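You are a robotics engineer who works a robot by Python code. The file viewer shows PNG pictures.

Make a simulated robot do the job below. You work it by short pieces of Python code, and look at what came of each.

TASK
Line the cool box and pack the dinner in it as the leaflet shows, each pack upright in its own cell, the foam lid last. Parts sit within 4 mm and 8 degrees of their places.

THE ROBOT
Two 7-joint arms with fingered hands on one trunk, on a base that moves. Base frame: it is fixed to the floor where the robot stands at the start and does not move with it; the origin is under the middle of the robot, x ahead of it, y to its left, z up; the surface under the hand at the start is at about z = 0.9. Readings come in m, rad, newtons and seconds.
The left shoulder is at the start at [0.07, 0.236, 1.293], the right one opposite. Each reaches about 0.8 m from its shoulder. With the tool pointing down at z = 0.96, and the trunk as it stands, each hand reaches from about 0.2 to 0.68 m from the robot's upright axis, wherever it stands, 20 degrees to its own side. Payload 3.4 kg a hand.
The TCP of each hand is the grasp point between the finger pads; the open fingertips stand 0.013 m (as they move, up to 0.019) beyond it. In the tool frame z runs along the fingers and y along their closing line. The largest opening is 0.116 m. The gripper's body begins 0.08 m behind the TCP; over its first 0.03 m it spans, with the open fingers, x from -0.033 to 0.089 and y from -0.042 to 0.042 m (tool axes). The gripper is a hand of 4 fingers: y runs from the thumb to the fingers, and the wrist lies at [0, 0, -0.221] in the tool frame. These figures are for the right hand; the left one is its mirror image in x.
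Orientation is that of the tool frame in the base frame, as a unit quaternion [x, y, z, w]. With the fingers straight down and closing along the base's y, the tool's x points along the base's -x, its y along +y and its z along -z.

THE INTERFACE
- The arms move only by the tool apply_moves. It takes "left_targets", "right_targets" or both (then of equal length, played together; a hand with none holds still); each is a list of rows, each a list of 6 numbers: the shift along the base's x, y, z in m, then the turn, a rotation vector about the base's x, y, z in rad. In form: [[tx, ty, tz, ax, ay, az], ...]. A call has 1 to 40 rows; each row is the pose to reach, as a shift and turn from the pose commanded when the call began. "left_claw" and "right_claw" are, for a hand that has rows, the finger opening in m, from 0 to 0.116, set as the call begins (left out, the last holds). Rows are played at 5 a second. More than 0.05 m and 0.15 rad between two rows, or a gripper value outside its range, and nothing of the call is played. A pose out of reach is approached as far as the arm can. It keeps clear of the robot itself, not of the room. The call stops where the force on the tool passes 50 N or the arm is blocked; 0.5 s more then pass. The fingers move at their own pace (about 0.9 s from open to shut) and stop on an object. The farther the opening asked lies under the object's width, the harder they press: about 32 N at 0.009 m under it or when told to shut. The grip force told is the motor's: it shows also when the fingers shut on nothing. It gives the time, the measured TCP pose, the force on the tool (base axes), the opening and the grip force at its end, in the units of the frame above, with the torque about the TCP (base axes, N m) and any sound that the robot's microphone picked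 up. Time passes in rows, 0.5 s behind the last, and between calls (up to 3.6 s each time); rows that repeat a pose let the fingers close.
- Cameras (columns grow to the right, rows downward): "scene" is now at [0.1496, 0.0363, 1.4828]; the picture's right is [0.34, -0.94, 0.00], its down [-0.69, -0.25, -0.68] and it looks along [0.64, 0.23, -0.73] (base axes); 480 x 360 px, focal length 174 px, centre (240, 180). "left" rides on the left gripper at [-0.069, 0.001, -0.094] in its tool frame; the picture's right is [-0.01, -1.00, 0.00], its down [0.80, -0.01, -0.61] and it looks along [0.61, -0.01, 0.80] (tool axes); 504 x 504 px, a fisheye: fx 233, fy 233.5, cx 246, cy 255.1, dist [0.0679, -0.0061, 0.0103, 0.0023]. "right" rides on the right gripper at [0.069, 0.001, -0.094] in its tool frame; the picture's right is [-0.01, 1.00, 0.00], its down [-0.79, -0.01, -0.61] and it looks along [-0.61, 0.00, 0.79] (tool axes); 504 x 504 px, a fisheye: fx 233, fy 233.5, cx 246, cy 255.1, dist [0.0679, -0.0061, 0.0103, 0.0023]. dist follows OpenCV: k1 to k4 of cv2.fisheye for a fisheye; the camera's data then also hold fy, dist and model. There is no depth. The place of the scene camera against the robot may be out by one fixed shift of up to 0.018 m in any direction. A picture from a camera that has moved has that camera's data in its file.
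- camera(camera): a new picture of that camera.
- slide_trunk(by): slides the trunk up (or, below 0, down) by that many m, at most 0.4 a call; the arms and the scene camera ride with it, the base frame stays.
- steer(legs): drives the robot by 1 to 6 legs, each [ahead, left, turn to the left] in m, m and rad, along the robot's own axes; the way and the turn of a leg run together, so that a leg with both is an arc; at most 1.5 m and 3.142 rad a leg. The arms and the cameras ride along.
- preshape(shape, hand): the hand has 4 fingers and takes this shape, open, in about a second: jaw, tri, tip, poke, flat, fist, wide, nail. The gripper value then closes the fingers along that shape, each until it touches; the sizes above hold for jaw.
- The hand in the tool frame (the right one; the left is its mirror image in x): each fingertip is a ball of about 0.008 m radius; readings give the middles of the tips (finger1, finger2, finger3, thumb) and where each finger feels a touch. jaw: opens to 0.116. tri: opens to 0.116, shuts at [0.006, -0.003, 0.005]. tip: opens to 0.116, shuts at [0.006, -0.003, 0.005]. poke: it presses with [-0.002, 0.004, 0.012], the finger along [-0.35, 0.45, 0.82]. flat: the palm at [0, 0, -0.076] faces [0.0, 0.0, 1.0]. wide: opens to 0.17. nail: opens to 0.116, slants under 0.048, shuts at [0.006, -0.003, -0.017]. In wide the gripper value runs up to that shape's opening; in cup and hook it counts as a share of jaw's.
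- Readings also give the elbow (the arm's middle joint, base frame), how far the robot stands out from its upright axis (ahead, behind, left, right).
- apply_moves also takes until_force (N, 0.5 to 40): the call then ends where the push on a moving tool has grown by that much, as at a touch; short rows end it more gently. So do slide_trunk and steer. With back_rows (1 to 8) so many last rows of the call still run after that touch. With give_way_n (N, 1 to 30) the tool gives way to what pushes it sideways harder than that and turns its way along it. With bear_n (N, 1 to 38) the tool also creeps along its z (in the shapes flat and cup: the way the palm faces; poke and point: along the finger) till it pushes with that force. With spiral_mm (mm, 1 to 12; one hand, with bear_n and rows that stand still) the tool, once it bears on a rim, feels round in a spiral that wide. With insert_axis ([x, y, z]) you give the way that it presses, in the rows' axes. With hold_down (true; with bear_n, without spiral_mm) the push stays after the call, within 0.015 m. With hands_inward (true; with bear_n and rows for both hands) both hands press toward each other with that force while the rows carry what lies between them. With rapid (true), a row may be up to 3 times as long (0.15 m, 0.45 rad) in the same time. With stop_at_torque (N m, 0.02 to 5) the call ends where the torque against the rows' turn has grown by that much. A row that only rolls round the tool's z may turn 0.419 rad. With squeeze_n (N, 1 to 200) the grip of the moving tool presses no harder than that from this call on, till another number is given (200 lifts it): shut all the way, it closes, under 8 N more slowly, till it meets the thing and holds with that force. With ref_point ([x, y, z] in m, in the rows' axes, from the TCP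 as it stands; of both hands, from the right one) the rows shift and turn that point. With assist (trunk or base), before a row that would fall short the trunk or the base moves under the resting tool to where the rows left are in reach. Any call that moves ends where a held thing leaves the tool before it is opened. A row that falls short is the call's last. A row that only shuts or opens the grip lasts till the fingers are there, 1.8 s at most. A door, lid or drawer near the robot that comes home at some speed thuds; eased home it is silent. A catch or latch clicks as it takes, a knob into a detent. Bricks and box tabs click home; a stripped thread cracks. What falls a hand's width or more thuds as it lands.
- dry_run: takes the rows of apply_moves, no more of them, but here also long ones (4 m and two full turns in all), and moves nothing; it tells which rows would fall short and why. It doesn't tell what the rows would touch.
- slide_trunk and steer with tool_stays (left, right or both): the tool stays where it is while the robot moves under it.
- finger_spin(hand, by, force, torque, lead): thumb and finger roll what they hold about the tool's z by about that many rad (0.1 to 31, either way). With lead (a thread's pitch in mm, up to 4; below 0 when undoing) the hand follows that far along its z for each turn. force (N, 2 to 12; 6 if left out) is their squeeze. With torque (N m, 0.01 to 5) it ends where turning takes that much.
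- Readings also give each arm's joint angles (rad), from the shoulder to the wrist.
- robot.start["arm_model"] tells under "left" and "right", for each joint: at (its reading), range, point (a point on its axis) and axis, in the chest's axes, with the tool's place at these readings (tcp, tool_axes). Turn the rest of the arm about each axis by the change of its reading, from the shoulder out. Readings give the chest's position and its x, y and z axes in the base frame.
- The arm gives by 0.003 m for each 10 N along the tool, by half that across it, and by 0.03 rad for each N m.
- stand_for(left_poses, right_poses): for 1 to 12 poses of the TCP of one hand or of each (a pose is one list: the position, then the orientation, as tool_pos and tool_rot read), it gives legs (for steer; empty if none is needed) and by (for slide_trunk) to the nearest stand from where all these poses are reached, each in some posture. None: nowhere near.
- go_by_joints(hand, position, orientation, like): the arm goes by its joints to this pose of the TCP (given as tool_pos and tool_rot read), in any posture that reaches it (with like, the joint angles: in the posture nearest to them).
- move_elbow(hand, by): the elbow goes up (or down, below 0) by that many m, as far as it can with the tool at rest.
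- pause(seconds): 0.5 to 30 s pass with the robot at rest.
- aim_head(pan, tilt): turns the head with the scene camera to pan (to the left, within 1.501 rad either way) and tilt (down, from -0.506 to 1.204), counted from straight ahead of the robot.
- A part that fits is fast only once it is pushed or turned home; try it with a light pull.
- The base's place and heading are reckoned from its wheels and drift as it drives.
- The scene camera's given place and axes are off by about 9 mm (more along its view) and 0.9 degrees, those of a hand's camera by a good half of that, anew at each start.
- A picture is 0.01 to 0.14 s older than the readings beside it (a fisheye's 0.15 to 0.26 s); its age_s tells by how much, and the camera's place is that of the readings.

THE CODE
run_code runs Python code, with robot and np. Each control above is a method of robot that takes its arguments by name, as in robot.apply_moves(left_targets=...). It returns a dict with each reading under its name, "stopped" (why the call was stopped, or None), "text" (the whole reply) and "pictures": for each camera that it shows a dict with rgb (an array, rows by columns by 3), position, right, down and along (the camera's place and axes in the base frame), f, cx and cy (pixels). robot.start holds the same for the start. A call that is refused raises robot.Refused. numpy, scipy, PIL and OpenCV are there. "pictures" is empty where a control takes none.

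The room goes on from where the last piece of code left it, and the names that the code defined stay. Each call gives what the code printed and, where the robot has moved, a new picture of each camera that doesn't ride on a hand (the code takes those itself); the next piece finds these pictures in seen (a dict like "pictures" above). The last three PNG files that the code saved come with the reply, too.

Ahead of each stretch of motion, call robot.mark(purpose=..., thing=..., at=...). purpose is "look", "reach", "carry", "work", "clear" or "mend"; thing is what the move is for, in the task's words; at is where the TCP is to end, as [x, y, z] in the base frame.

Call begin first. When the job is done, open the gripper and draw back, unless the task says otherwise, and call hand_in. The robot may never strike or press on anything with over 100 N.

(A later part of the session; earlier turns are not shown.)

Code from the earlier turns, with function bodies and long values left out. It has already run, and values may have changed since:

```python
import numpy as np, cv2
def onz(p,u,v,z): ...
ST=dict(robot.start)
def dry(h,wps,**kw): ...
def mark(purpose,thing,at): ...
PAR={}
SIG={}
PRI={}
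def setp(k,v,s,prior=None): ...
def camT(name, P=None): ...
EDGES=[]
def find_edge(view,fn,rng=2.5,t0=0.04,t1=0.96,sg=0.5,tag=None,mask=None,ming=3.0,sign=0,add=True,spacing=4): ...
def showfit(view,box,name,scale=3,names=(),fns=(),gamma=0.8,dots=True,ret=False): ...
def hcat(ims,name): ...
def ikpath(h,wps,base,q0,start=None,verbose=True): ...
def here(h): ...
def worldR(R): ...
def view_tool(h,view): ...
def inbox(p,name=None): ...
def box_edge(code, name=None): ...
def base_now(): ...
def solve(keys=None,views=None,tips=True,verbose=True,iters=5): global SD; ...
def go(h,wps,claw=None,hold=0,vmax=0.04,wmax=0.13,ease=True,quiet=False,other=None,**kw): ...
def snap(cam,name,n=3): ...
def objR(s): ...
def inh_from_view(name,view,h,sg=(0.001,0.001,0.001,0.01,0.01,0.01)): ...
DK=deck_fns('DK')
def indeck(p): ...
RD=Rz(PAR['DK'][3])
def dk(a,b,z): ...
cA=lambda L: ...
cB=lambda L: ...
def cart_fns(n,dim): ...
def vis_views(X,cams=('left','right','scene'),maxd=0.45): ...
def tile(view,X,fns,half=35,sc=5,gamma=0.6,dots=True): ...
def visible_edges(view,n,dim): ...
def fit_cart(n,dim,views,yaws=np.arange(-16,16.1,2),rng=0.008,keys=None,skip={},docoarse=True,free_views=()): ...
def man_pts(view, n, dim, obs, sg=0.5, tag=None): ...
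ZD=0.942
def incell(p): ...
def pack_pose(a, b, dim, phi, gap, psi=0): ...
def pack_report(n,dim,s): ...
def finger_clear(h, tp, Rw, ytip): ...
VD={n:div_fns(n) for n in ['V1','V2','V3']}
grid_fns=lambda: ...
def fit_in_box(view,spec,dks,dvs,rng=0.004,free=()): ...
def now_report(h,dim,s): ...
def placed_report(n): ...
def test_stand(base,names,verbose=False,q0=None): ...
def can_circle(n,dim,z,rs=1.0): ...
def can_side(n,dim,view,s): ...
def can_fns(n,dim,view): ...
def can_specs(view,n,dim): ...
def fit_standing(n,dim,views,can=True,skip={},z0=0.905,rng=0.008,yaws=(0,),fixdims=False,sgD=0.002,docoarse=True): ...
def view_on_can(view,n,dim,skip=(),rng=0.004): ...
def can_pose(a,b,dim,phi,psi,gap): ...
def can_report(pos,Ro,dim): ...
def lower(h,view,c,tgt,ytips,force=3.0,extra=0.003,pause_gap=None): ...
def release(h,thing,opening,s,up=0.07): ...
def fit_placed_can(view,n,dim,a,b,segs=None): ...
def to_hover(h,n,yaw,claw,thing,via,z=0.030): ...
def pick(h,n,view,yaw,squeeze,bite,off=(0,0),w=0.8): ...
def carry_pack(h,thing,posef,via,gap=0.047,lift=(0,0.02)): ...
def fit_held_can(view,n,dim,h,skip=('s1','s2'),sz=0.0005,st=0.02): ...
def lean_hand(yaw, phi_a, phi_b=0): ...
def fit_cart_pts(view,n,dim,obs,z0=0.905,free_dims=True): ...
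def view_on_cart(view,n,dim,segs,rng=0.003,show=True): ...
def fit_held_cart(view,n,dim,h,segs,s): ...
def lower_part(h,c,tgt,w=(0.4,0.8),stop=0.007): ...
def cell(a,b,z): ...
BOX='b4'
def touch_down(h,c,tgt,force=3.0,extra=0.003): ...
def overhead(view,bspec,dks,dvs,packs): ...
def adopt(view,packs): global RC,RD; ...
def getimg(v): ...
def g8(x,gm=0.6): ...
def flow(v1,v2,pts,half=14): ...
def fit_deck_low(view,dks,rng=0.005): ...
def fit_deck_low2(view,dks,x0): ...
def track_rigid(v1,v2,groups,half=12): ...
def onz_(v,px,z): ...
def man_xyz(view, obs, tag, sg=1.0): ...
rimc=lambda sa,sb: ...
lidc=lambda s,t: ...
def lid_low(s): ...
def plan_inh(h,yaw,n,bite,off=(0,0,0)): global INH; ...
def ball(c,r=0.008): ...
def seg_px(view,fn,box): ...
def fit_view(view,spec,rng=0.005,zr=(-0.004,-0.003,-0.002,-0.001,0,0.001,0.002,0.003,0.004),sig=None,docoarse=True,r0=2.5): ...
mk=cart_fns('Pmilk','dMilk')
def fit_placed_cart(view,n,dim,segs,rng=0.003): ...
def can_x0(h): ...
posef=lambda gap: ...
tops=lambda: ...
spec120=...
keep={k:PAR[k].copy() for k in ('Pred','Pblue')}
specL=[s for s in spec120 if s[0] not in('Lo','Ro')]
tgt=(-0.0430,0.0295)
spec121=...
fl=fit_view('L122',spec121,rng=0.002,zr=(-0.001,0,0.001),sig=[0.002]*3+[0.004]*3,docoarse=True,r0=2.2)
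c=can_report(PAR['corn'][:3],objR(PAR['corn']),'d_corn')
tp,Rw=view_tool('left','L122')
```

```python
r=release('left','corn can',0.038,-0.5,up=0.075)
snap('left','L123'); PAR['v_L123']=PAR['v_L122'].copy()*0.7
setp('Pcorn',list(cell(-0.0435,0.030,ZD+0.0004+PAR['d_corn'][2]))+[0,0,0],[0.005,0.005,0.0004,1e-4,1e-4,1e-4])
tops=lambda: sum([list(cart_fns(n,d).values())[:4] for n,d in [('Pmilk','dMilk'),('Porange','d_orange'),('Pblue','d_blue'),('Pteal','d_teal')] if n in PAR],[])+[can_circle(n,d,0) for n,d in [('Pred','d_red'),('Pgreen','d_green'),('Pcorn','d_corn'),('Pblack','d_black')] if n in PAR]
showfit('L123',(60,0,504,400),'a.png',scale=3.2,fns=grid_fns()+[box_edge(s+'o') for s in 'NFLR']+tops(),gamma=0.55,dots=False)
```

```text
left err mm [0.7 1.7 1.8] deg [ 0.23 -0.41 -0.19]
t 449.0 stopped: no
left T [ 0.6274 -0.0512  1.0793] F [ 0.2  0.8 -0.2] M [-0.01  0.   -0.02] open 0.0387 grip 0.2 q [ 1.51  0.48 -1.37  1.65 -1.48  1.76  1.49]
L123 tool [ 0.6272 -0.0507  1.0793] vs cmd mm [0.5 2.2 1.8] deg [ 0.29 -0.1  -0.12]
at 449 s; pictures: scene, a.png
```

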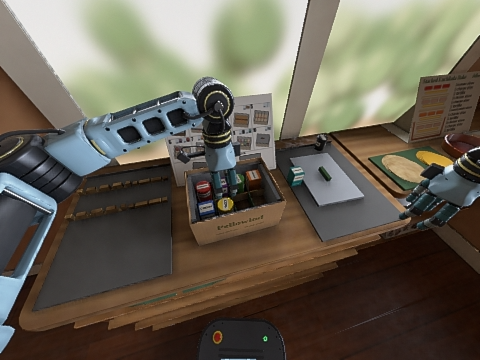

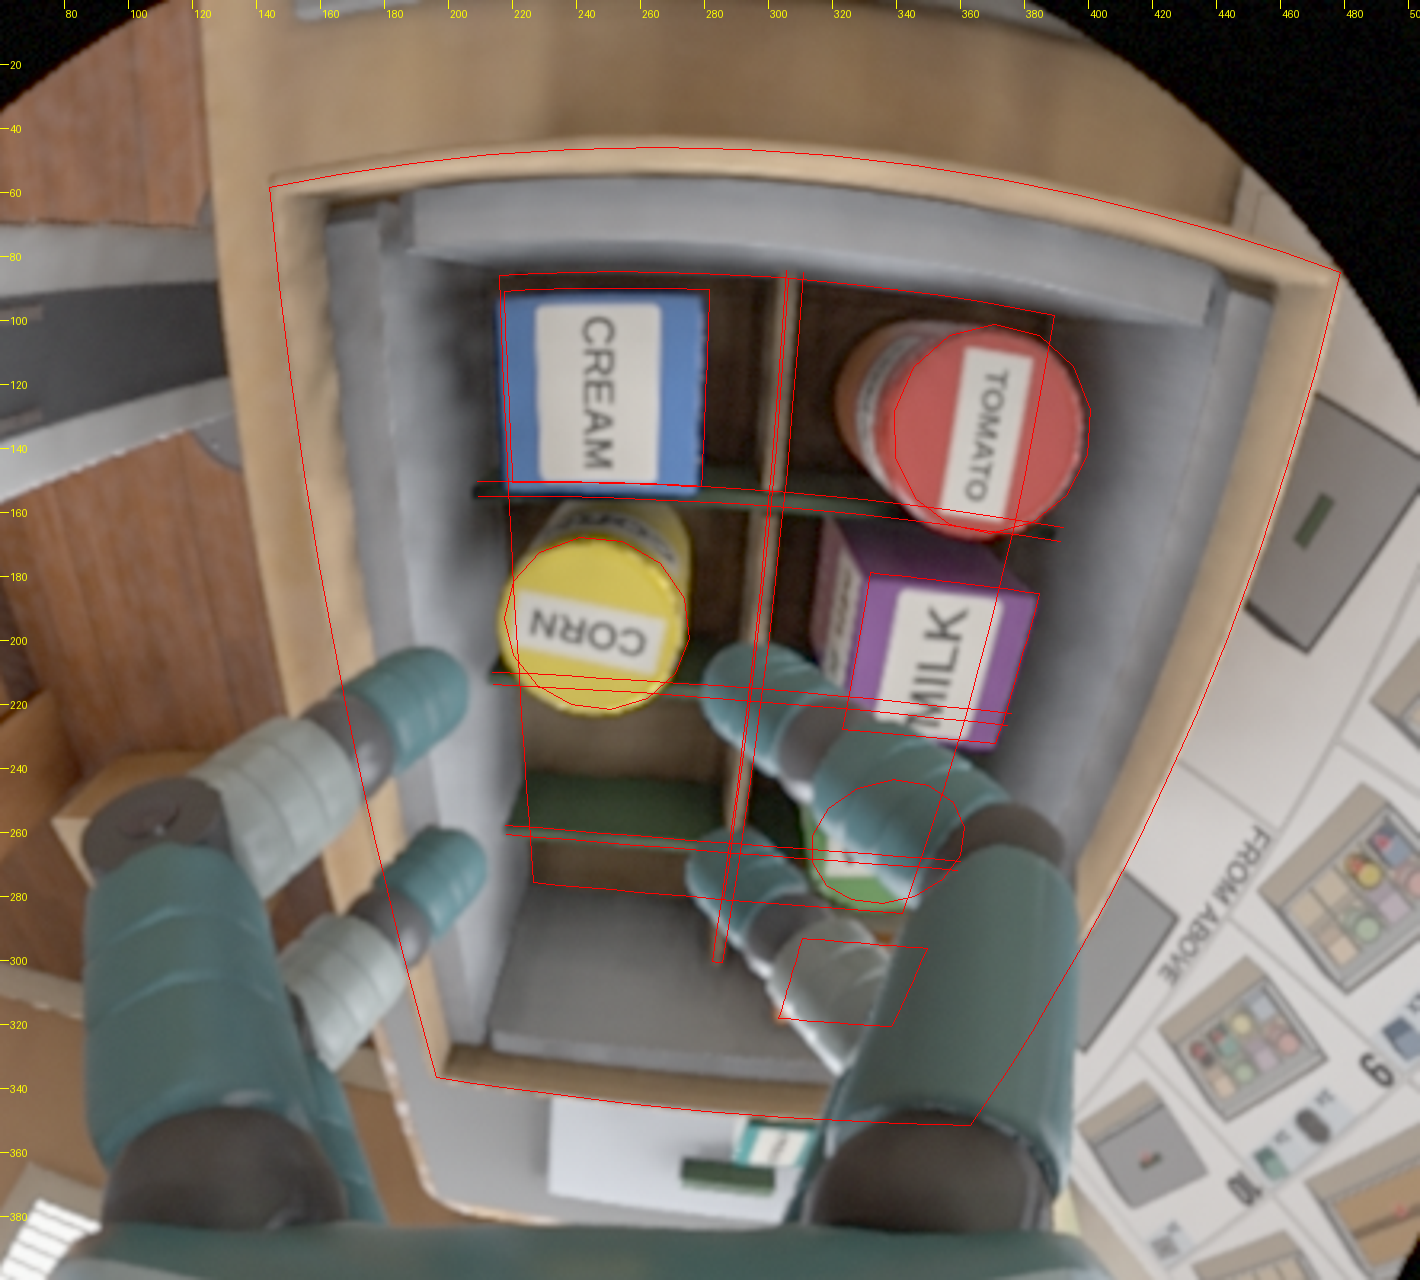

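```python
spec123=[('No',box_edge('No'),(140,70,170,205)),('No',box_edge('No'),(180,295,200,332)),('Fo',box_edge('Fo'),(400,100,480,290)),('Ro',box_edge('Ro'),(205,330,305,355)),('sN',DK['sN'],(280,92,330,148)),('sF',DK['sF'],(280,92,330,148)),('sF',DK['sF'],(280,165,330,198)),('sN',DK['sN'],(280,165,330,198)),('sF',DK['sF'],(280,236,330,256)),('sN',DK['sN'],(280,236,330,256)),
 ('V1R',VD['V1']['tR'],(280,150,296,170)),('V1R',VD['V1']['tR'],(307,150,335,170)),('V3L',VD['V3']['tL'],(222,250,275,270)),('N',DK['N'],(215,222,230,240)),('mL',mk['tL'],(335,170,382,190)),('mF',mk['tF'],(365,188,390,230))]
fl=fit_view('L123',spec123,rng=0.002,zr=(-0.002,-0.001,0,0.001),sig=[0.002]*3+[0.004]*3,docoarse=True,r0=2.2)
setp('Pblue',PAR['Pblue'],[0.004,0.004,0.0004,0.05,1e-4,1e-4]); PRI['Pblue'][2]=ZD+0.0004+0.0658
fit_placed_cart('L123','Pblue','d_blue',[('tN',0.1,0.9),('tF',0.1,0.9),('tL',0.02,0.17),('tL',0.83,0.98),('tR',0.02,0.17),('tR',0.83,0.98)])
fit_placed_can('L123','Pred','d_red',0.0435,0.085)
fit_placed_can('L123','Pcorn','d_corn',-0.0435,0.030)
showfit('L123',(120,20,504,360),'a.png',scale=3.6,fns=fl+tops()+[box_edge('Lo'),box_edge('Li')],gamma=0.55)
```

```text
coarse [-1.  -1.5  0. ]
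n 187 median|r| 0.41 rms 0.76
L123 fv0No 32 -0.79 0.6
L123 fv4sN 13 0.92 0.09
L123 fv8sF 3 -0.71 0.03
L123 fv13N 3 0.68 0.24
L123 fv15mF 10 -1.01 0.05
v_L123 [ 1.7 -1.1 -3.1  2.  -2.1  3. ] +- [0.6 0.4 0.2 1.6 2.4 1.9]
tool [ 0.6286 -0.0477  1.0808] cmd [ 0.6267 -0.053   1.0775]
Pblue cell frame [-40.9  87.7  67.2] box [ -40.6   88.7 1009.2] deck [-41.1  86.7  66.8] yaw 0.6
Pred cell frame [44.4 85.5 61.6] box [  44.6   86.5 1003.6] deck [44.2 84.5 61.2] yaw -3.4
Pcorn cell frame [-44.2  29.3  61.5] box [ -44.    30.3 1003.5] deck [-44.4  28.3  61.1] yaw -3.4
at 449 s; pictures: a.png
```

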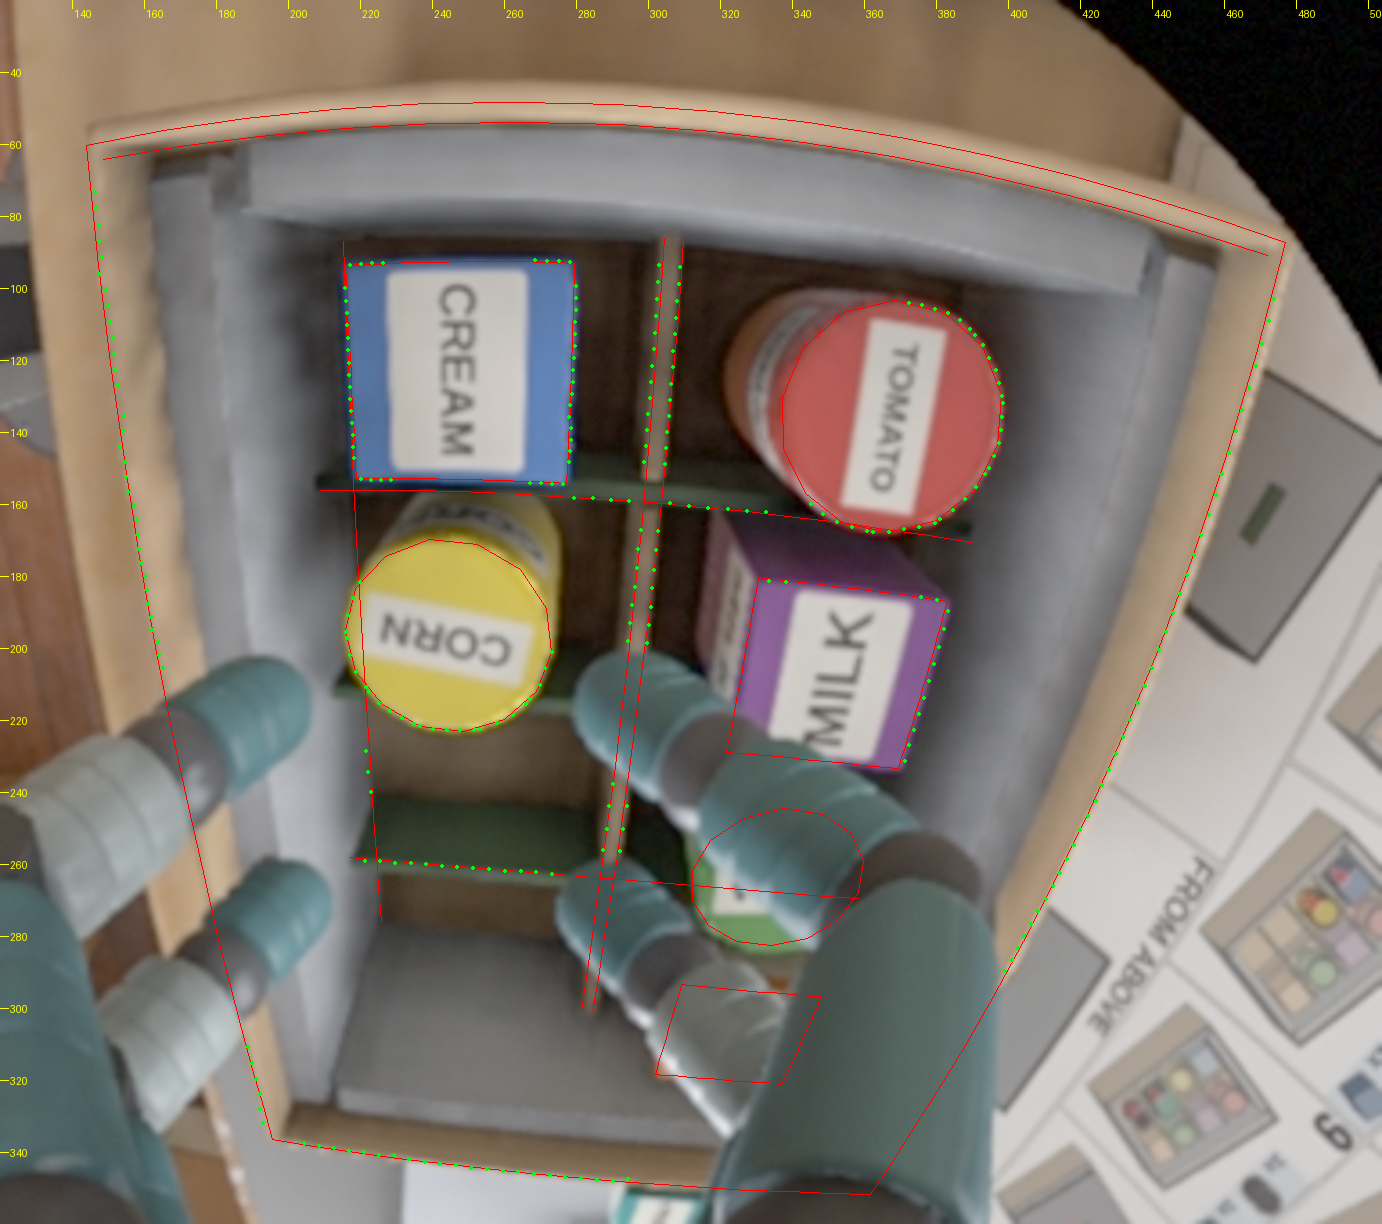

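```python
for k in ['cam_left','cam_right','rim','wt','floor','tablez','DK','V1','V2','V3',BOX]: print(k,(1000*PAR[k]).round(1),(1000*SIG[k]).round(1),(1000*PRI[k]).round(1))
print([k for k in PAR if not k.startswith(('v_','st_'))])
for k in DK: print(k,(1000*indeck(DK[k](PAR,np.array([0.,1.])))).round(1).tolist())
for k in VD['V1']: print(k,(1000*indeck(VD['V1'][k](PAR,np.array([0.,1.])))).round(1).tolist())
```

```text
cam_left [ 2.8 -1.7 -4.7  2.9 -8.8  0.5] [5. 5. 5. 8. 8. 8.] [0. 0. 0. 0. 0. 0.]
cam_right [ 8.3 -1.1 -0.8 -5.9  4.7 -4. ] [5. 5. 5. 8. 8. 8.] [0. 0. 0. 0. 0. 0.]
rim [ 662.1  -76.9   75.6  199.1  267.3 1032.8] [ 50.  50. 200.  50.  50.  50.] [ 655.   -85.    61.1  200.   270.  1035. ]
wt [3.] [1.] [4.]
floor [662.  -77.   75.2 158.8 229.4 913.9] [ 50.  50. 200.  50.  50.  50.] [655.  -85.   61.1 165.  240.  910. ]
tablez [899.3] [20.] [897.]
DK [664.  -75.7 942.4  59.5   0.    0. ] [ 3.  3.  2. 10.  3.  3.] [664.  -75.7 942.4  59.5   0.    0. ]
V1 [660.5 -17.7 978.6  60.9   0.    0. ] [ 0.7  0.7  0.5 20.  20.   3. ] [660.5 -17.7 978.6  60.9   0.    0. ]
V2 [663.9 -75.3 978.6  59.5   0.    0. ] [ 0.7  0.7  0.5 20.  20.   3. ] [663.9 -75.3 978.6  59.5   0.    0. ]
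V3 [ 667.4 -133.3  978.6   63.5    0.     0. ] [ 0.5  0.5  0.5 20.  20.   3. ] [ 667.4 -133.3  978.6   63.5    0.     0. ]
b4 [663.6 -77.7  59.3] [ 3.  3. 10.] [663.7 -77.9  56.1]
['cam_left', 'cam_right', 'cam_scene', 'rim', 'floor', 'deck', 'lid', 'matL', 'matR', 'tablez', 'tipz', 'wt', 'W1', 'W2', 'SA', 'SB', 'W1b', 'dimL', 'H', 'H2', 'H3', 'b1', 'H4', 'b2', 'H5', 'dimS', 'H6', 'WF', 'WB', 'b3', 'H7', 'WR', 'H8', 'H9', 'WL', 'IB1', 'IB2', 'MT', 'HB', 'HB2', 'I1', 'HB3', 'HB4', 'I2', 'HB5', 'M1', 'spine', 'D1', 'D2', 'D3', 'HD', 'HD2', 'HD3', 'dimD', 'E1', 'E2', 'E3', 'HE', 'DK', 'HE2', 'HE3', 'deck6', 'HE4', 'HF', 'HF2', 'HF3', 'HG', 'HG2', 'HG3', 'HG4', 'dMilk', 'milk', 'V1', 'V2', 'V3', 'HM', 'HM2', 'HM3', 'Pmilk', 'd_red', 'red', 'd_green', 'green', 'd_black', 'black', 'd_orange', 'orange', 'HC', 'HC2', 'Pred', 'HC3', 'HC4', 'HC5', 'Pgreen', 'Pg2', 'Pg3', 'HO', 'HO2', 'b4', 'Porange', 'DK_R97', 'Pred_R97', 'Pmilk_R97', 'Pgreen_R97', 'Porange_R97', 'DK_R104', 'Pred_R104', 'Pmilk_R104', 'Pgreen_R104', 'Porange_R104', 'd_blue', 'blue', 'd_teal', 'teal', 'Pblue', 'd_corn', 'corn', 'Pcorn']
N [[-80.0, -115.4, 0.0], [-80.0, 115.4, 0.0]]
F [[80.0, -115.4, 0.0], [80.0, 115.4, 0.0]]
L [[-80.0, 115.4, 0.0], [80.0, 115.4, 0.0]]
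R [[-80.0, -115.4, 0.0], [80.0, -115.4, 0.0]]
sN [[-2.0, -115.0, 36.2], [-2.0, 115.0, 36.2]]
sF [[2.0, -115.0, 36.2], [2.0, 115.0, 36.2]]
sR [[-2.0, -115.0, 36.2], [2.0, -115.0, 36.2]]
sB [[2.0, -115.0, 0.0], [2.0, 115.0, 0.0]]
tL [[-79.0, 60.1, 36.2], [79.0, 60.3, 36.2]]
tR [[-79.0, 56.0, 36.2], [79.0, 56.2, 36.2]]
bL [[-79.0, 60.1, 0.6], [79.0, 60.3, 0.6]]
bR [[-79.0, 56.0, 0.6], [79.0, 56.2, 0.6]]
tF [[79.0, 56.2, 36.2], [79.0, 60.3, 36.2]]
tN [[-79.0, 56.0, 36.2], [-79.0, 60.1, 36.2]]
FR [[79.0, 56.2, 36.2], [79.0, 56.2, 0.6]]
FL [[79.0, 60.3, 36.2], [79.0, 60.3, 0.6]]
NR [[-79.0, 56.0, 36.2], [-79.0, 56.0, 0.6]]
NL [[-79.0, 60.1, 36.2], [-79.0, 60.1, 0.6]]
at 449 s; pictures: none, as the robot has not moved
```

```python
import copy
BACK=dict(PAR=copy.deepcopy(PAR),SIG=copy.deepcopy(SIG),PRI=copy.deepcopy(PRI))
def prof(view,x,y0,y1,w=6,horizontal=False):
    im=getimg(view)
    if horizontal: p=im[x-w:x+w+1,y0:y1].mean(0)
    else: p=im[y0:y1,x-w:x+w+1].mean(1)
    return p
ims=[]
for v,bxs in [('L123',(230,30,310,110)),('L120',(230,25,310,105)),('R113',(195,200,275,280)),('R104',(20,150,100,230)),('R104',(370,170,450,250))]:
    ims.append(showfit(v,bxs,'x',scale=6 if len(ims)<3 else 6,fns=[box_edge(s) for s in('Lo','Li','Ro','Ri')],gamma=0.7,dots=False,ret=True))
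hcat(ims[:3],'a.png'); hcat(ims[3:],'b.png')
```

```text
at 449 s; pictures: a.png, b.png
```

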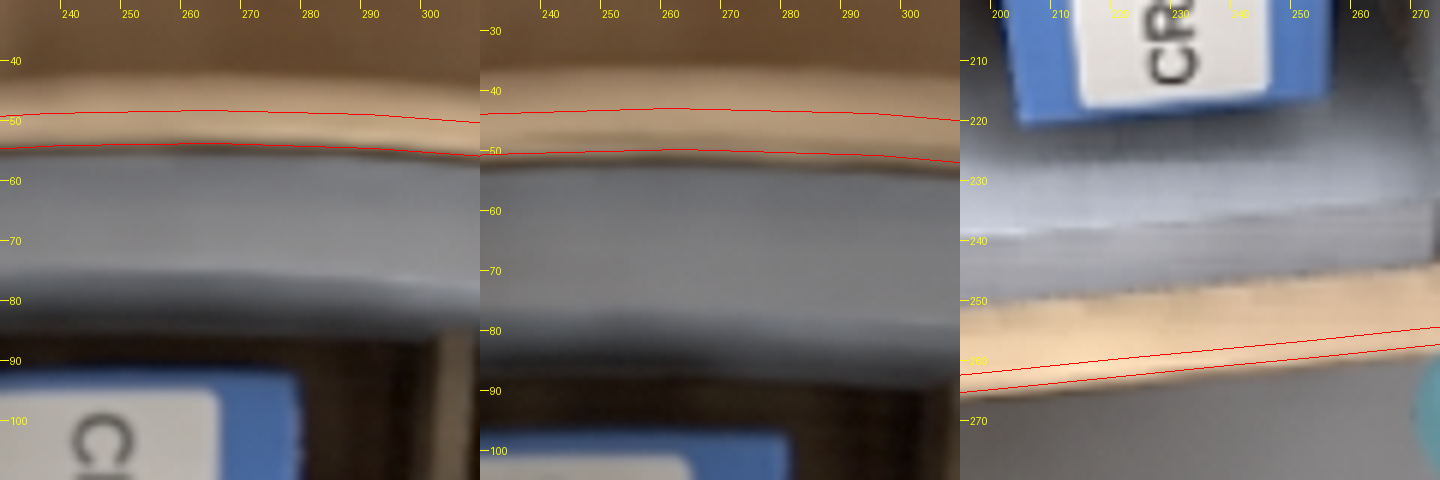

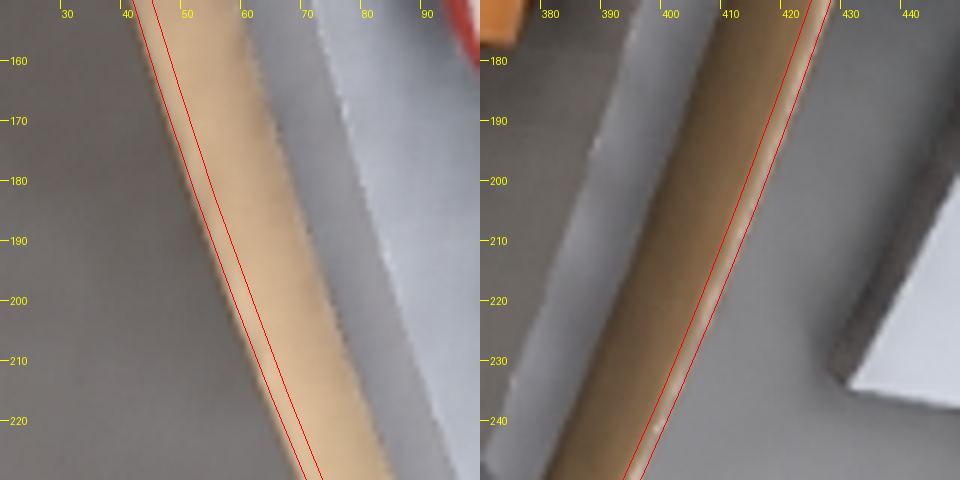

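```python
def rawcam(view):
    P=dict(PAR); P['v_'+view]=np.zeros(6); return camT(view,P)
def bp(view,px,z,C=None):
    C=C or rawcam(view); return 1000*inbox(onz(C,float(px[0]),float(px[1]),z))[:2]
def edge_b(view,tag,z):
    for e in EDGES:
        if e['view']==view and str(e['tag']).endswith(tag):
            C=rawcam(view); return np.array([bp(view,p,z,C) for p in e['px']]).mean(0).round(1)
for v in ['R104','R110','R111','R112','R113','L120','L121','L122','L123']:
    print(v,'cam',(1000*inbox(rawcam(v)['position'])).round(1))
    C=rawcam(v)
    for e in EDGES:
        if e['view']==v:
            X=e['fn'](PAR,e['t']); z=X[:,2].mean()
            if X[:,2].std()>0.001: continue
            Y=np.array([bp(v,p,z,C) for p in e['px']]); M=1000*inbox(X)[:,:2]
            if np.ptp(M[:,0])>np.ptp(M[:,1])*5 and not str(e['tag']).startswith(('blue','corn')): print('    %-14s z %.1f a %6.1f  b seen %7.1f model %7.1f  diff %5.1f'%(e['tag'],1000*z,Y[:,0].mean(),Y[:,1].mean(),M[:,1].mean(),Y[:,1].mean()-M[:,1].mean()))
print('L123 Lo',bp('L123',(262,42.2),1.0328),'foam in',bp('L123',(262,75),1.0205),'foam out',bp('L123',(262,54.8),1.0205))
print('L120 Lo',bp('L120',(262,36.3),1.0328),'foam in',bp('L120',(262,77.5),1.0205),'foam out',bp('L120',(262,51.8),1.0205))
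```

```text
R104 cam [  71.7   -6.1 1171.9]
    boxRo2         z 1032.8 a   30.4  b seen  -134.5 model  -133.6  diff  -0.9
    boxLo3         z 1032.8 a   24.4  b seen   136.1 model   133.6  diff   2.4
    DK_R104V2L8    z 977.9 a   -0.3  b seen     5.0 model     3.9  diff   1.1
    DK_R104V2R9    z 977.9 a    0.3  b seen     0.4 model    -0.0  diff   0.5
    DK_R104V1L10   z 977.9 a    5.2  b seen    62.7 model    62.0  diff   0.8
    DK_R104V1R11   z 977.9 a    6.6  b seen    59.0 model    58.0  diff   1.0
    DK_R104V3R12   z 977.9 a    7.1  b seen   -57.7 model   -58.0  diff   0.3
    Pmilk_R1044    z 1007.0 a   25.9  b seen    52.4 model    51.3  diff   1.1
    Pmilk_R1045    z 1007.0 a   58.7  b seen    52.5 model    51.5  diff   1.0
    Pmilk_R1046    z 1007.0 a   26.1  b seen     9.7 model     9.2  diff   0.5
    Pmilk_R1047    z 1007.0 a   58.9  b seen    10.2 model     9.4  diff   0.8
    Porange_R1044  z 1008.6 a   27.9  b seen   -65.5 model   -65.8  diff   0.3
    Porange_R1045  z 1008.6 a   60.2  b seen   -66.3 model   -66.4  diff   0.2
    Porange_R1046  z 1008.6 a   27.1  b seen  -107.3 model  -107.0  diff  -0.3
    Porange_R1047  z 1008.6 a   59.4  b seen  -108.0 model  -107.6  diff  -0.4
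R110 cam [ -28.6   11.3 1145.3]
    fv7V2R         z 978.6 a  -40.0  b seen    -2.1 model     0.3  diff  -2.5
    fv8V2L         z 978.6 a  -41.6  b seen     1.8 model     4.4  diff  -2.6
    fv9V1L         z 978.6 a  -43.4  b seen    58.8 model    62.1  diff  -3.3
    fv13mR         z 1007.0 a   41.2  b seen     7.6 model     9.3  diff  -1.7
    fv14mL         z 1007.0 a   41.3  b seen    49.8 model    51.4  diff  -1.6
R111 cam [ -32.7   10.2 1104.6]
    fv1Lo          z 1032.8 a  -18.0  b seen   132.5 model   133.6  diff  -1.1
    fv6V2R         z 978.6 a  -40.0  b seen    -0.9 model     0.3  diff  -1.2
    fv7V2L         z 978.6 a  -42.0  b seen     2.9 model     4.4  diff  -1.5
    fv8V1L         z 978.6 a  -41.0  b seen    61.0 model    62.1  diff  -1.1
    fv11mR         z 1007.0 a   39.3  b seen     8.6 model     9.3  diff  -0.7
    fv12mL         z 1007.0 a   41.0  b seen    50.6 model    51.4  diff  -0.8
R112 cam [ -31.5   12.3 1099.9]
    fv1Lo          z 1032.8 a  -24.0  b seen   131.1 model   133.6  diff  -2.5
    fv6V2R         z 978.6 a  -42.4  b seen    -0.9 model     0.3  diff  -1.2
    fv7V2L         z 978.6 a  -42.0  b seen     2.9 model     4.4  diff  -1.5
    fv8V1L         z 978.6 a  -40.4  b seen    60.3 model    62.1  diff  -1.8
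    fv11mR         z 1007.0 a   36.2  b seen     8.6 model     9.3  diff  -0.7
    fv12mL         z 1007.0 a   37.8  b seen    51.3 model    51.4  diff  -0.1
R113 cam [ -33.6   10.9 1171.9]
    fv2Lo          z 1032.8 a  -42.6  b seen   134.0 model   133.6  diff   0.4
    fv8V2R         z 978.6 a  -41.3  b seen    -0.6 model     0.3  diff  -0.9
    fv9V2L         z 978.6 a  -42.9  b seen     3.4 model     4.4  diff  -1.0
    fv10V1L        z 978.6 a  -41.4  b seen    60.4 model    62.1  diff  -1.7
    fv14mR         z 1007.0 a   41.1  b seen     9.1 model     9.3  diff  -0.2
    fv15mL         z 1007.0 a   40.8  b seen    51.2 model    51.4  diff  -0.2
    Pblue_tL2      z 1009.2 a  -58.2  b seen   107.0 model   109.3  diff  -2.3
    Pblue_tL3      z 1009.2 a  -25.3  b seen   107.6 model   109.7  diff  -2.0
    Pblue_tR4      z 1009.2 a  -58.7  b seen    65.3 model    67.7  diff  -2.4
    Pblue_tR5      z 1009.2 a  -24.8  b seen    65.7 model    68.0  diff  -2.3
L120 cam [ -20.4  106.5 1144.6]
    fv6V1R         z 978.6 a  -74.5  b seen    55.8 model    57.9  diff  -2.1
    fv7V1R         z 978.6 a  -10.7  b seen    56.3 model    58.1  diff  -1.8
    fv8V1R         z 978.6 a   15.1  b seen    56.6 model    58.1  diff  -1.5
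    fv9mL          z 1007.0 a   42.0  b seen    49.8 model    51.4  diff  -1.6
L121 cam [ -22.8  104.3 1104.1]
    fv7V1R         z 978.6 a  -13.2  b seen    56.8 model    58.0  diff  -1.3
    fv8V1R         z 978.6 a   14.9  b seen    57.2 model    58.1  diff  -0.9
    fv9V2R         z 978.6 a    2.3  b seen    -0.9 model     0.4  diff  -1.3
    fv10V2L        z 978.6 a    0.6  b seen     3.7 model     4.4  diff  -0.7
    fv11V3L        z 978.6 a  -40.9  b seen   -54.6 model   -53.9  diff  -0.7
    fv12mL         z 1007.0 a   46.6  b seen    49.9 model    51.4  diff  -1.5
    Pblue_tL2      z 1009.2 a  -58.3  b seen   107.9 model   109.3  diff  -1.5
    Pblue_tL3      z 1009.2 a  -24.8  b seen   108.3 model   109.7  diff  -1.4
    Pblue_tR4      z 1009.2 a  -57.9  b seen    66.5 model    67.7  diff  -1.2
    Pblue_tR5      z 1009.2 a  -24.3  b seen    66.9 model    68.0  diff  -1.2
L122 cam [ -22.8  103.2 1098.2]
    fv7V1R         z 978.6 a  -14.0  b seen    56.3 model    58.0  diff  -1.8
    fv8V1R         z 978.6 a   12.9  b seen    56.7 model    58.1  diff  -1.3
    fv9V2R         z 978.6 a    9.1  b seen    -0.7 model     0.4  diff  -1.0
    fv10V2L        z 978.6 a    2.1  b seen     3.1 model     4.4  diff  -1.3
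    fv11V3L        z 978.6 a  -40.7  b seen   -54.8 model   -53.9  diff  -0.9
    fv12mL         z 1007.0 a   45.7  b seen    50.1 model    51.4  diff  -1.3
L123 cam [ -20.2  102.4 1174.8]
    fv3Ro          z 1032.8 a  -36.2  b seen  -134.1 model  -133.6  diff  -0.5
    fv10V1R        z 978.6 a  -13.2  b seen    55.4 model    58.0  diff  -2.7
    fv11V1R        z 978.6 a   13.8  b seen    55.7 model    58.1  diff  -2.4
    fv12V3L        z 978.6 a  -46.1  b seen   -56.2 model   -53.9  diff  -2.2
    fv14mL         z 1007.0 a   40.0  b seen    48.9 model    51.4  diff  -2.5
    Pblue_tL2      z 1009.2 a  -59.4  b seen   106.3 model   109.3  diff  -3.0
    Pblue_tL3      z 1009.2 a  -25.7  b seen   106.9 model   109.7  diff  -2.8
    Pblue_tR4      z 1009.2 a  -58.9  b seen    64.6 model    67.7  diff  -3.1
    Pblue_tR5      z 1009.2 a  -25.2  b seen    65.1 model    68.0  diff  -3.0
    Pcorn_t3       z 1003.5 a  -45.6  b seen     5.2 model     7.4  diff  -2.2
L123 Lo [-31.74796956 133.64596351] foam in [-32.41960711 116.86233901] foam out [-32.63164296 128.88738215]
L120 Lo [-29.02802382 133.64424501] foam in [-29.64914303 116.95665472] foam out [-29.86823808 129.25410832]
at 449 s; pictures: none, as the robot has not moved
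```

```python
placed_report('Pgreen'); placed_report('Porange'); placed_report('Pmilk')
gs=dk(0.0432,-0.0325-0.0045,1.029); Rs=lean_hand(93.4,0,-2.5)
print(gs, finger_clear('left',gs-[0,0,0.013],worldR(Rs),0.009))
p,R=here('left'); print(p)
wp=[(np.r_[0.4*p[:2]+0.6*gs[:2],1.072],lean_hand(93.4,3,-1.5),0.025),(gs+[0,-0.002,0.016],Rs,0.018),(gs+[0,-0.003,0],Rs,0.007)]
d=dry('left',wp+[(gs-[0,0,0.015],Rs)])
ikpath('left',[('a',w[0],w[1]) for w in wp],base_now(),ST['left_joint angles']);
```

```text
Pgreen cell frame [ 43.4 -31.8  60.4] box [  43.6  -30.8 1002.4] deck [ 43.2 -32.7  60. ] yaw -3.4
Porange cell frame [ 43.5 -87.7  66.6] box [  43.7  -86.7 1008.6] deck [ 43.2 -88.7  66.2] yaw -1.1
Pmilk cell frame [42.3 29.4 65. ] box [  42.5   30.4 1007. ] deck [42.  28.4 64.6] yaw 0.3
[ 0.70931229 -0.11006762  1.029     ] {'back': 9.5}
[ 0.62669309 -0.05297652  1.0775    ]
9 rows: every row is in reach
left fingertips at the last pose, as now bent (base frame): [[0.656, 0.151, 1.011], [0.671, 0.116, 1.008], [0.72, 0.137, 1.01], [0.704, 0.172, 1.011]]
  a        err 0.0001 worst 0.0001 reach 0.491 [ 1.54  0.29 -1.42  1.32 -1.59  1.74  1.34] elbow [0.57 0.2  1.26]
  a        err 0.0000 worst 0.0000 reach 0.525 [ 1.53  0.15 -1.47  1.08 -1.66  1.67  1.24] elbow [0.56 0.16 1.25]
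  a        err 0.0000 worst 0.0000 reach 0.526 [ 1.5   0.14 -1.49  1.07 -1.68  1.65  1.24] elbow [0.56 0.16 1.24]
at 449 s; pictures: scene
```

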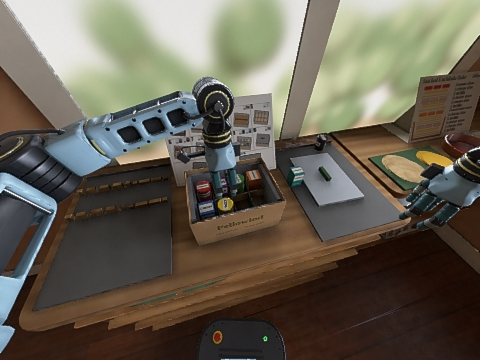

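```python
mark('mend','salsa can',gs)
r=go('left',wp,claw=0.003,hold=1)
print(ST['left_fingertips'])
snap('left','L124'); PAR['v_L124']=PAR['v_L123'].copy()*0.7
showfit('L124',(40,0,504,400),'a.png',scale=3.2,fns=grid_fns()+[box_edge(s+'o') for s in 'NFLR']+tops(),gamma=0.55,dots=False)
```

```text
left err mm [-0.7  2.5  0.5] deg [ 0.3  -0.07  0.07]
t 451.5 stopped: no
left T [ 0.7087 -0.1106  1.0295] F [-0.2  0.6 -0.1] M [ 0.01 -0.03  0.  ] open 0.0029 grip 0.1 q [ 1.51  0.16 -1.49  1.13 -1.68  1.65  1.28]
[[-0.0192, 0.0091, 0.0042], [0.0191, 0.0093, 0.0049], [0.0184, -0.0103, 0.0053], [-0.0184, -0.0095, 0.0058]]
L124 tool [ 0.7087 -0.1093  1.0289] vs cmd mm [-0.6  3.8 -0.1] deg [ 0.41 -0.1   0.06]
at 452 s; pictures: scene, a.png
```

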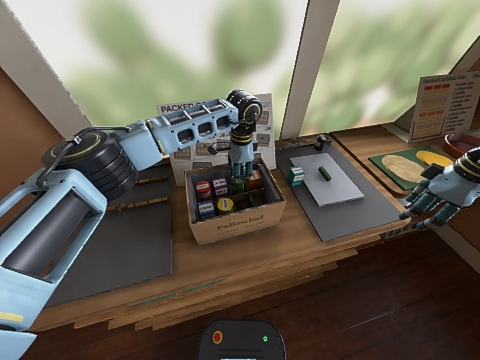

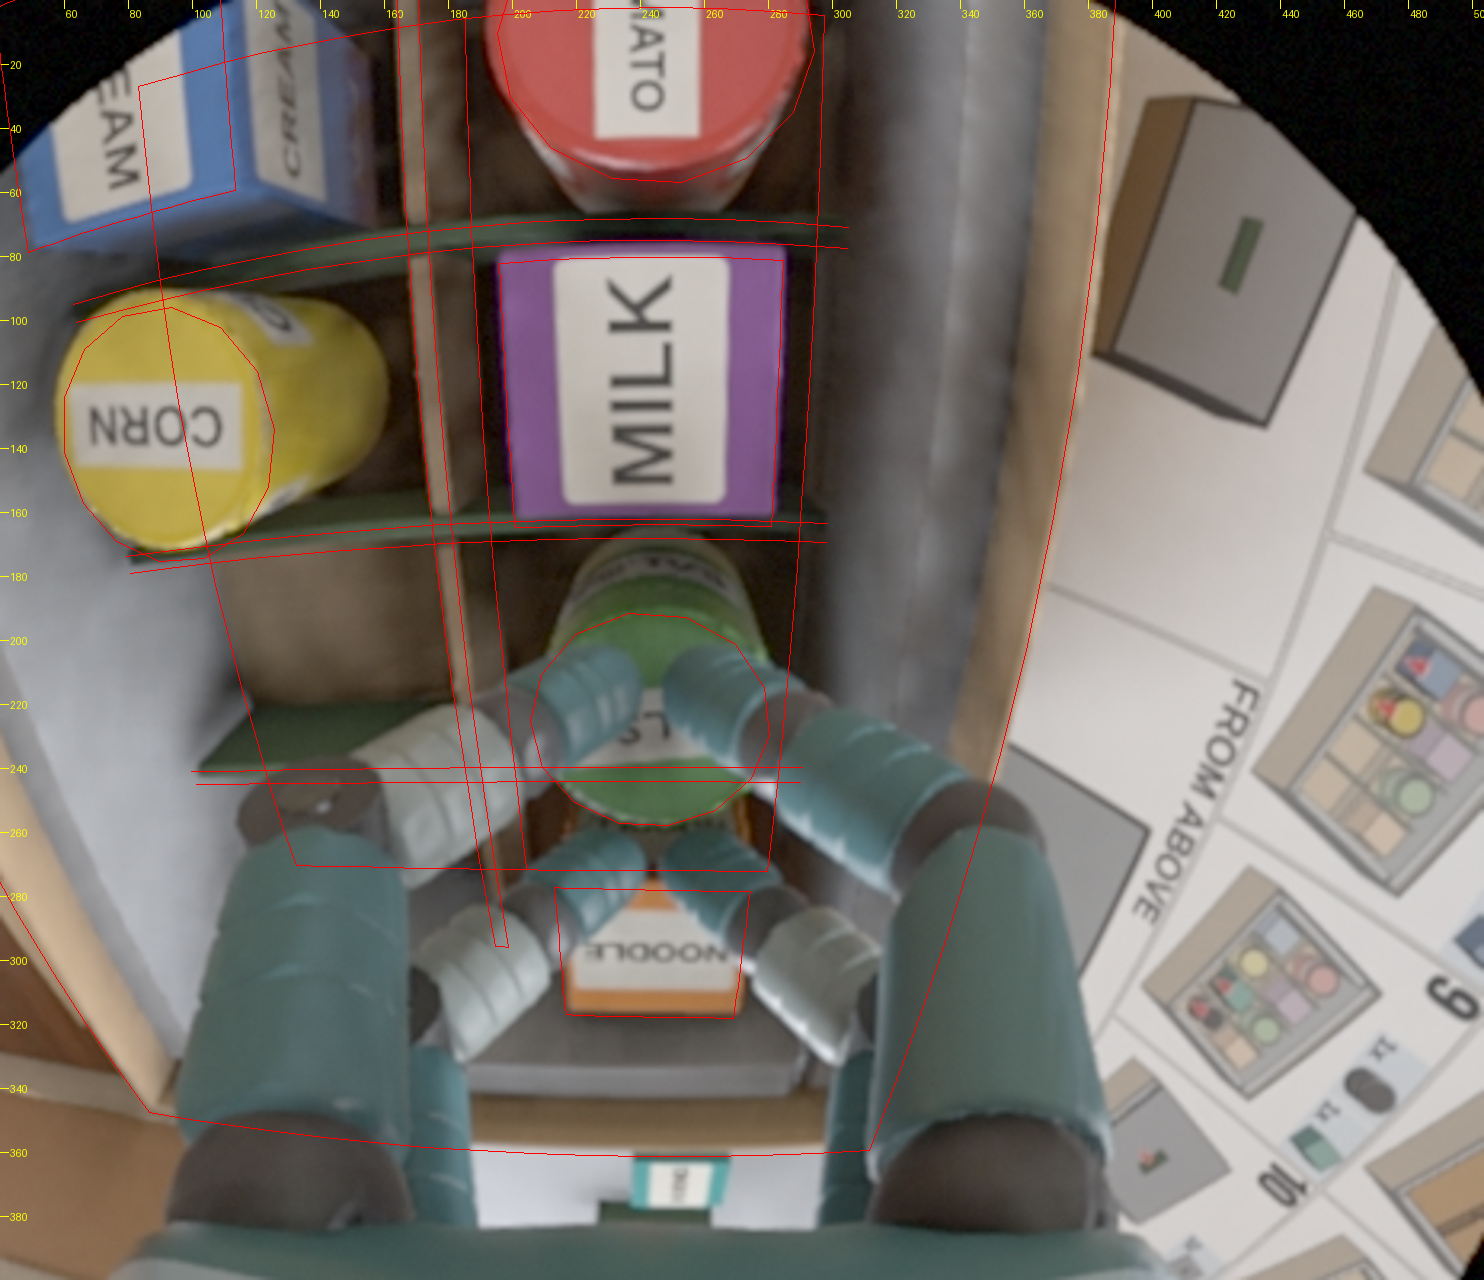

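```python
spec124=[('Fo',box_edge('Fo'),(340,5,400,235)),('Ro',box_edge('Ro'),(190,345,295,370)),('sN',DK['sN'],(150,5,200,65)),('sF',DK['sF'],(150,5,200,65)),('sN',DK['sN'],(150,85,200,152)),('sF',DK['sF'],(150,85,200,152)),('sN',DK['sN'],(150,175,200,212)),('sF',DK['sF'],(150,175,200,212)),
 ('V1L',VD['V1']['tL'],(150,55,235,90)),('V1R',VD['V1']['tR'],(135,55,192,95)),('V2R',VD['V2']['tR'],(90,155,215,185)),('V3R',VD['V3']['tR'],(102,235,122,250)),('mN',mk['tN'],(190,85,210,155)),('mF',mk['tF'],(275,85,295,155))]
PAR['v_L124']=np.array([1,0,-1.0,2,-2,2])*1e-3
fl=fit_view('L124',spec124,rng=0.003,zr=(-0.002,-0.001,0,0.001),sig=[0.002]*3+[0.004]*3,docoarse=True,r0=2.2)
def salsa_fit(view,boxes):
    f=can_circle('Pgreen','d_green',0); setp('Pgreen',np.r_[PAR['Pgreen'][:2],1.0035,0,0,0],[0.005,0.005,0.0003,1e-4,1e-4,1e-4])
    for it in range(3):
        for i,(fn,b) in enumerate(boxes):
            s=seg_px(view,fn,b)
            if s: find_edge(view,s[0],t0=s[1],t1=s[2],tag='Pgreen_%d'%i,rng=3-0.7*it,ming=1.2,spacing=3)
        solve(keys=['Pgreen'],views=[view],tips=False,verbose=False)
    placed_report('Pgreen')
ft=can_circle('Pgreen','d_green',0); cf=can_fns('Pgreen','d_green','L124')
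salsa_fit('L124',[(ft,(215,244,272,262)),(cf['s1'],(200,170,290,203)),(cf['s2'],(200,170,290,203))])
tp,Rw=view_tool('left','L124'); print('tool in deck',(1000*indeck(tp)).round(1),[(1000*indeck(tp+Rw.apply(t))).round(1).tolist() for t in ST['left_fingertips']])
showfit('L124',(140,40,340,330),'a.png',scale=4.5,fns=fl+tops()+list(cf.values()),gamma=0.55)
```

```text
coarse [ 0.   0.5 -1. ]
n 201 median|r| 0.27 rms 0.45
L124 fv11V3R 3 0.83 0.06
v_L124 [ 1.2 -0.1 -2.3 -5.3 -6.4  6.8] +- [0.3 0.3 0.2 1.6 2.  1.5]
tool [ 0.709  -0.1084  1.0311] cmd [ 0.7093 -0.1131  1.029 ]
Pgreen cell frame [ 43.8 -31.9  62. ] box [  44.   -30.9 1004. ] deck [ 43.6 -32.9  61.6] yaw -3.4
tool in deck [ 43.  -35.3  88.6] [[34.1, -15.9, 85.3], [33.6, -54.1, 82.9], [53.2, -53.5, 82.5], [52.7, -16.7, 83.7]]
at 452 s; pictures: a.png
```

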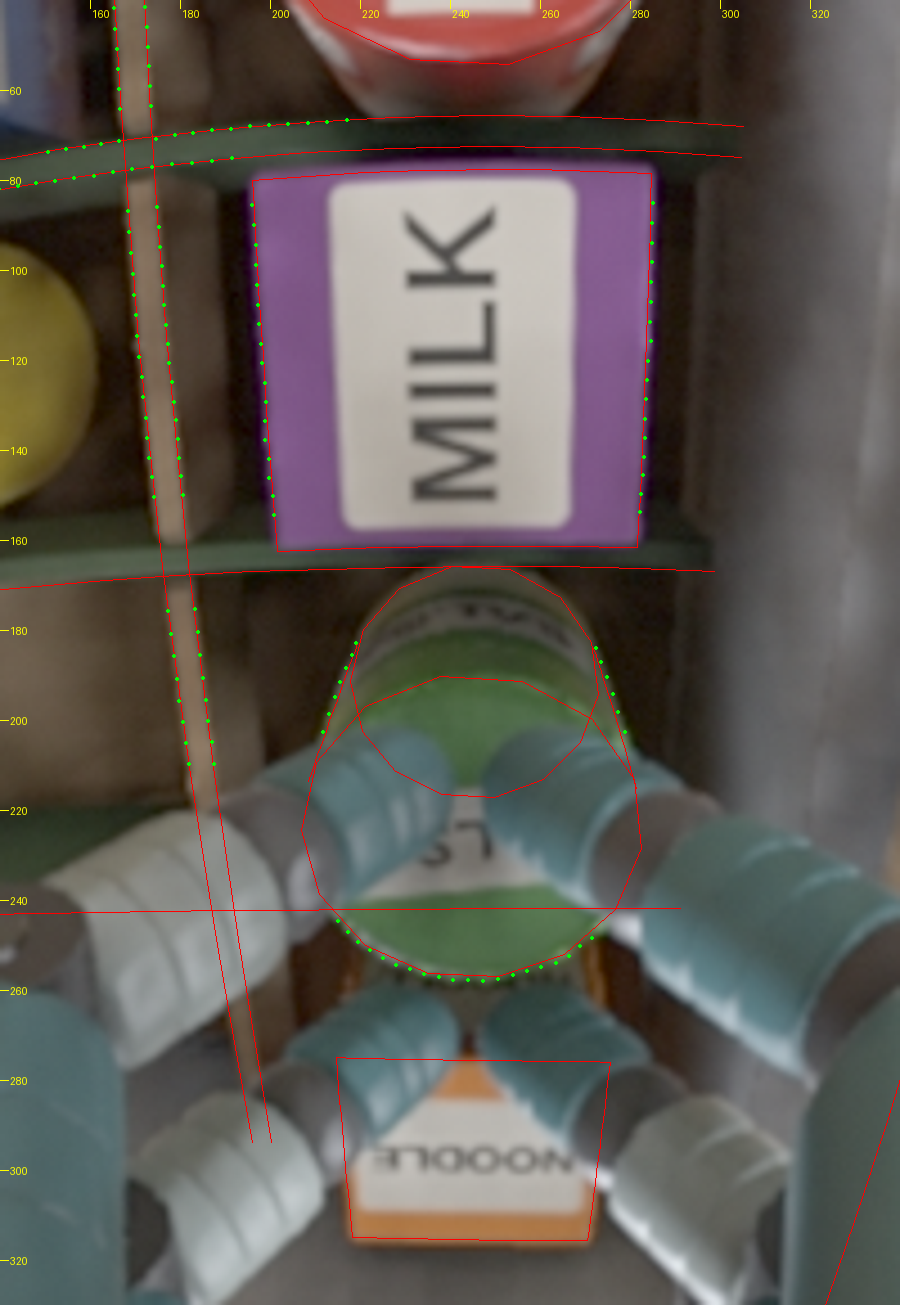

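```python
p,R=here('left'); d=RD.apply([0.0004,-0.0014,0])
mark('mend','salsa can',p+d-[0,0,0.014])
r=go('left',[(p+d-[0,0,0.008],R,0.004),(p+d-[0,0,0.018],R,0.0015)],until_force=3.0)
print(ST['left_touch'],ST['left_fingertips'])
snap('left','L125'); PAR['v_L125']=PAR['v_L124'].copy()
showfit('L125',(140,40,340,330),'a.png',scale=4,fns=grid_fns()+tops(),gamma=0.55,dots=False)
```

```text
left err mm [-0.6  2.1 12.9] deg [ 0.3  -0.07  0.07]
t 452.9 stopped: stopped in row 4 (left hand): the force on the tool changed by as much as w
left T [ 0.7092 -0.1124  1.0239] F [0.8 0.4 1.1] M [0.   0.03 0.  ] open 0.0029 grip 0.2 q [ 1.5   0.15 -1.49  1.12 -1.68  1.64  1.27]
[[-0.0151, 0.016, 0.0043], [0.0145, 0.0172, 0.0038], [0.0153, -0.0171, 0.0035], [-0.0147, -0.0171, 0.004]] [[-0.0192, 0.0091, 0.0042], [0.0191, 0.0093, 0.0049], [0.0194, -0.0084, 0.0039], [-0.0184, -0.0095, 0.0058]]
L125 tool [ 0.7098 -0.1116  1.0244] vs cmd mm [0.2 2.3 0.2] deg [ 0.38 -0.18  0.05]
at 453 s; pictures: scene, a.png
```

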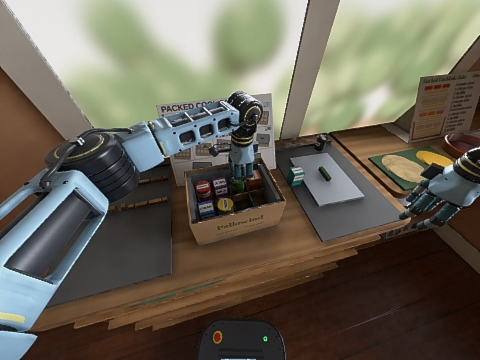

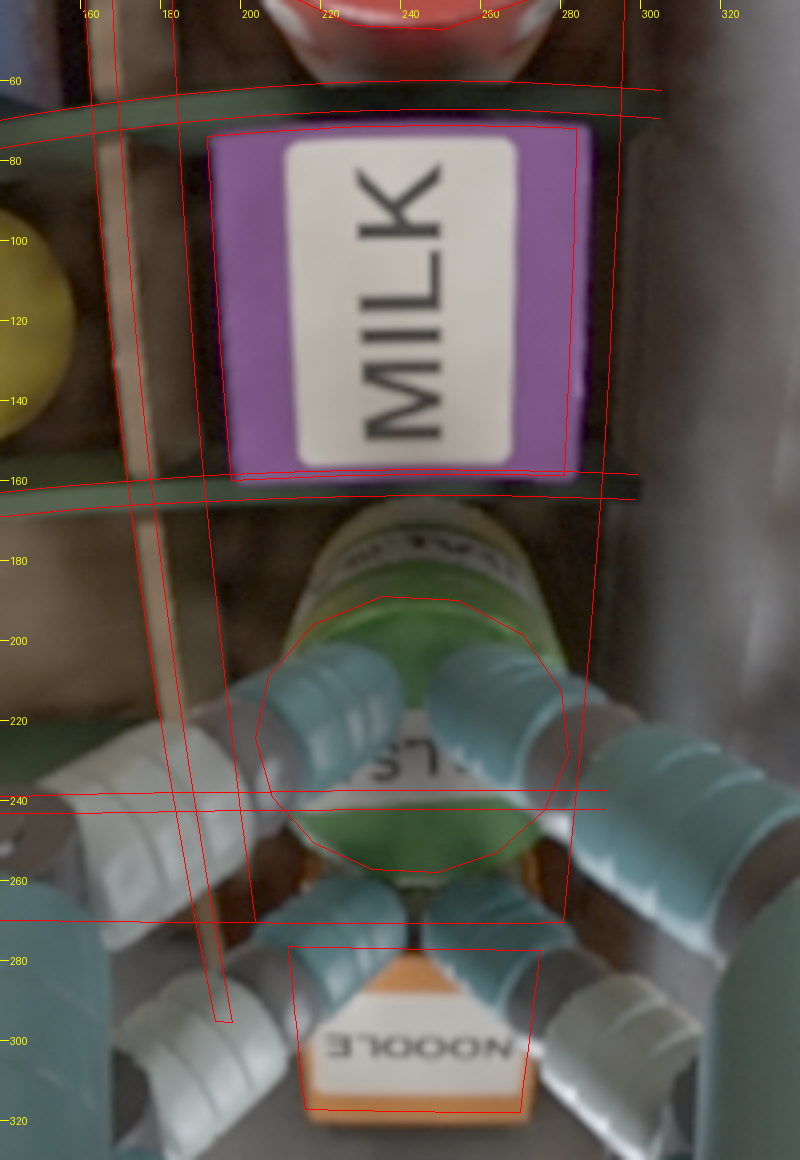

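```python
print(r['text'][:2500])
snap('scene','S125')
showfit('S125',(195,100,295,220),'a.png',scale=9,fns=[],gamma=0.7,dots=False)
showfit('L125',(150,170,400,400),'b.png',scale=5,fns=[],gamma=0.55,dots=False)
```

```text
clock: 452.9
left_tool_pos: [0.6901, 0.1398, 1.0239]
left_tool_rot: [0.836, -0.548, -0.02, -0.014]
left_ft_force: [0.6, 0.6, 1.1]
left_moment: [-0.01, 0.03, 0.0]
left_opening: 0.0029
left_grip_force: 0.2
left_shape: jaw
left_fingertips: [[-0.0192, 0.0091, 0.0042], [0.0191, 0.0093, 0.0049], [0.0194, -0.0084, 0.0039], [-0.0184, -0.0095, 0.0058]]
left_joint angles: [1.501, 0.152, -1.494, 1.121, -1.679, 1.642, 1.272]
left_elbow: [0.4692, 0.3405, 1.2399]
right_tool_pos: [0.5837, -0.3129, 1.074]
right_tool_rot: [-0.446, 0.895, 0.0, -0.001]
right_ft_force: [0.4, 0.2, 0.7]
right_moment: [0.02, -0.03, 0.01]
right_opening: 0.0535
right_grip_force: 0.0
right_shape: jaw
right_fingertips: [[0.0184, 0.0363, 0.0042], [-0.0196, 0.0346, 0.0052], [-0.0188, -0.0351, 0.0041], [0.0182, -0.0349, 0.0044]]
right_joint angles: [1.477, 1.567, -1.354, 1.984, -1.527, 1.682, 1.168]
right_elbow: [0.3029, -0.4384, 1.261]
left joints allow a turn about the tool's z of: [4.189, -1.745]
trunk travel left (down, up): [-0.765, 0.175]
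robot x, y, heading: [0.1535, 0.057, 0.099]
stands out: [0.598, 0.263, 0.314, 0.572]
chest position: [0.1593, 0.0567, 1.2577]
chest axes: [[0.9947, 0.1025, -0.0028], [-0.1025, 0.9947, 0.0015], [0.003, -0.0012, 1.0]]
head pan, tilt: [0.03, 0.852]
stopped in row 4 (left hand): the force on the tool changed by as much as was asked; the commanded pose now lies on the row's line, as far along as the tool got
at 453 s; pictures: a.png, b.png
```

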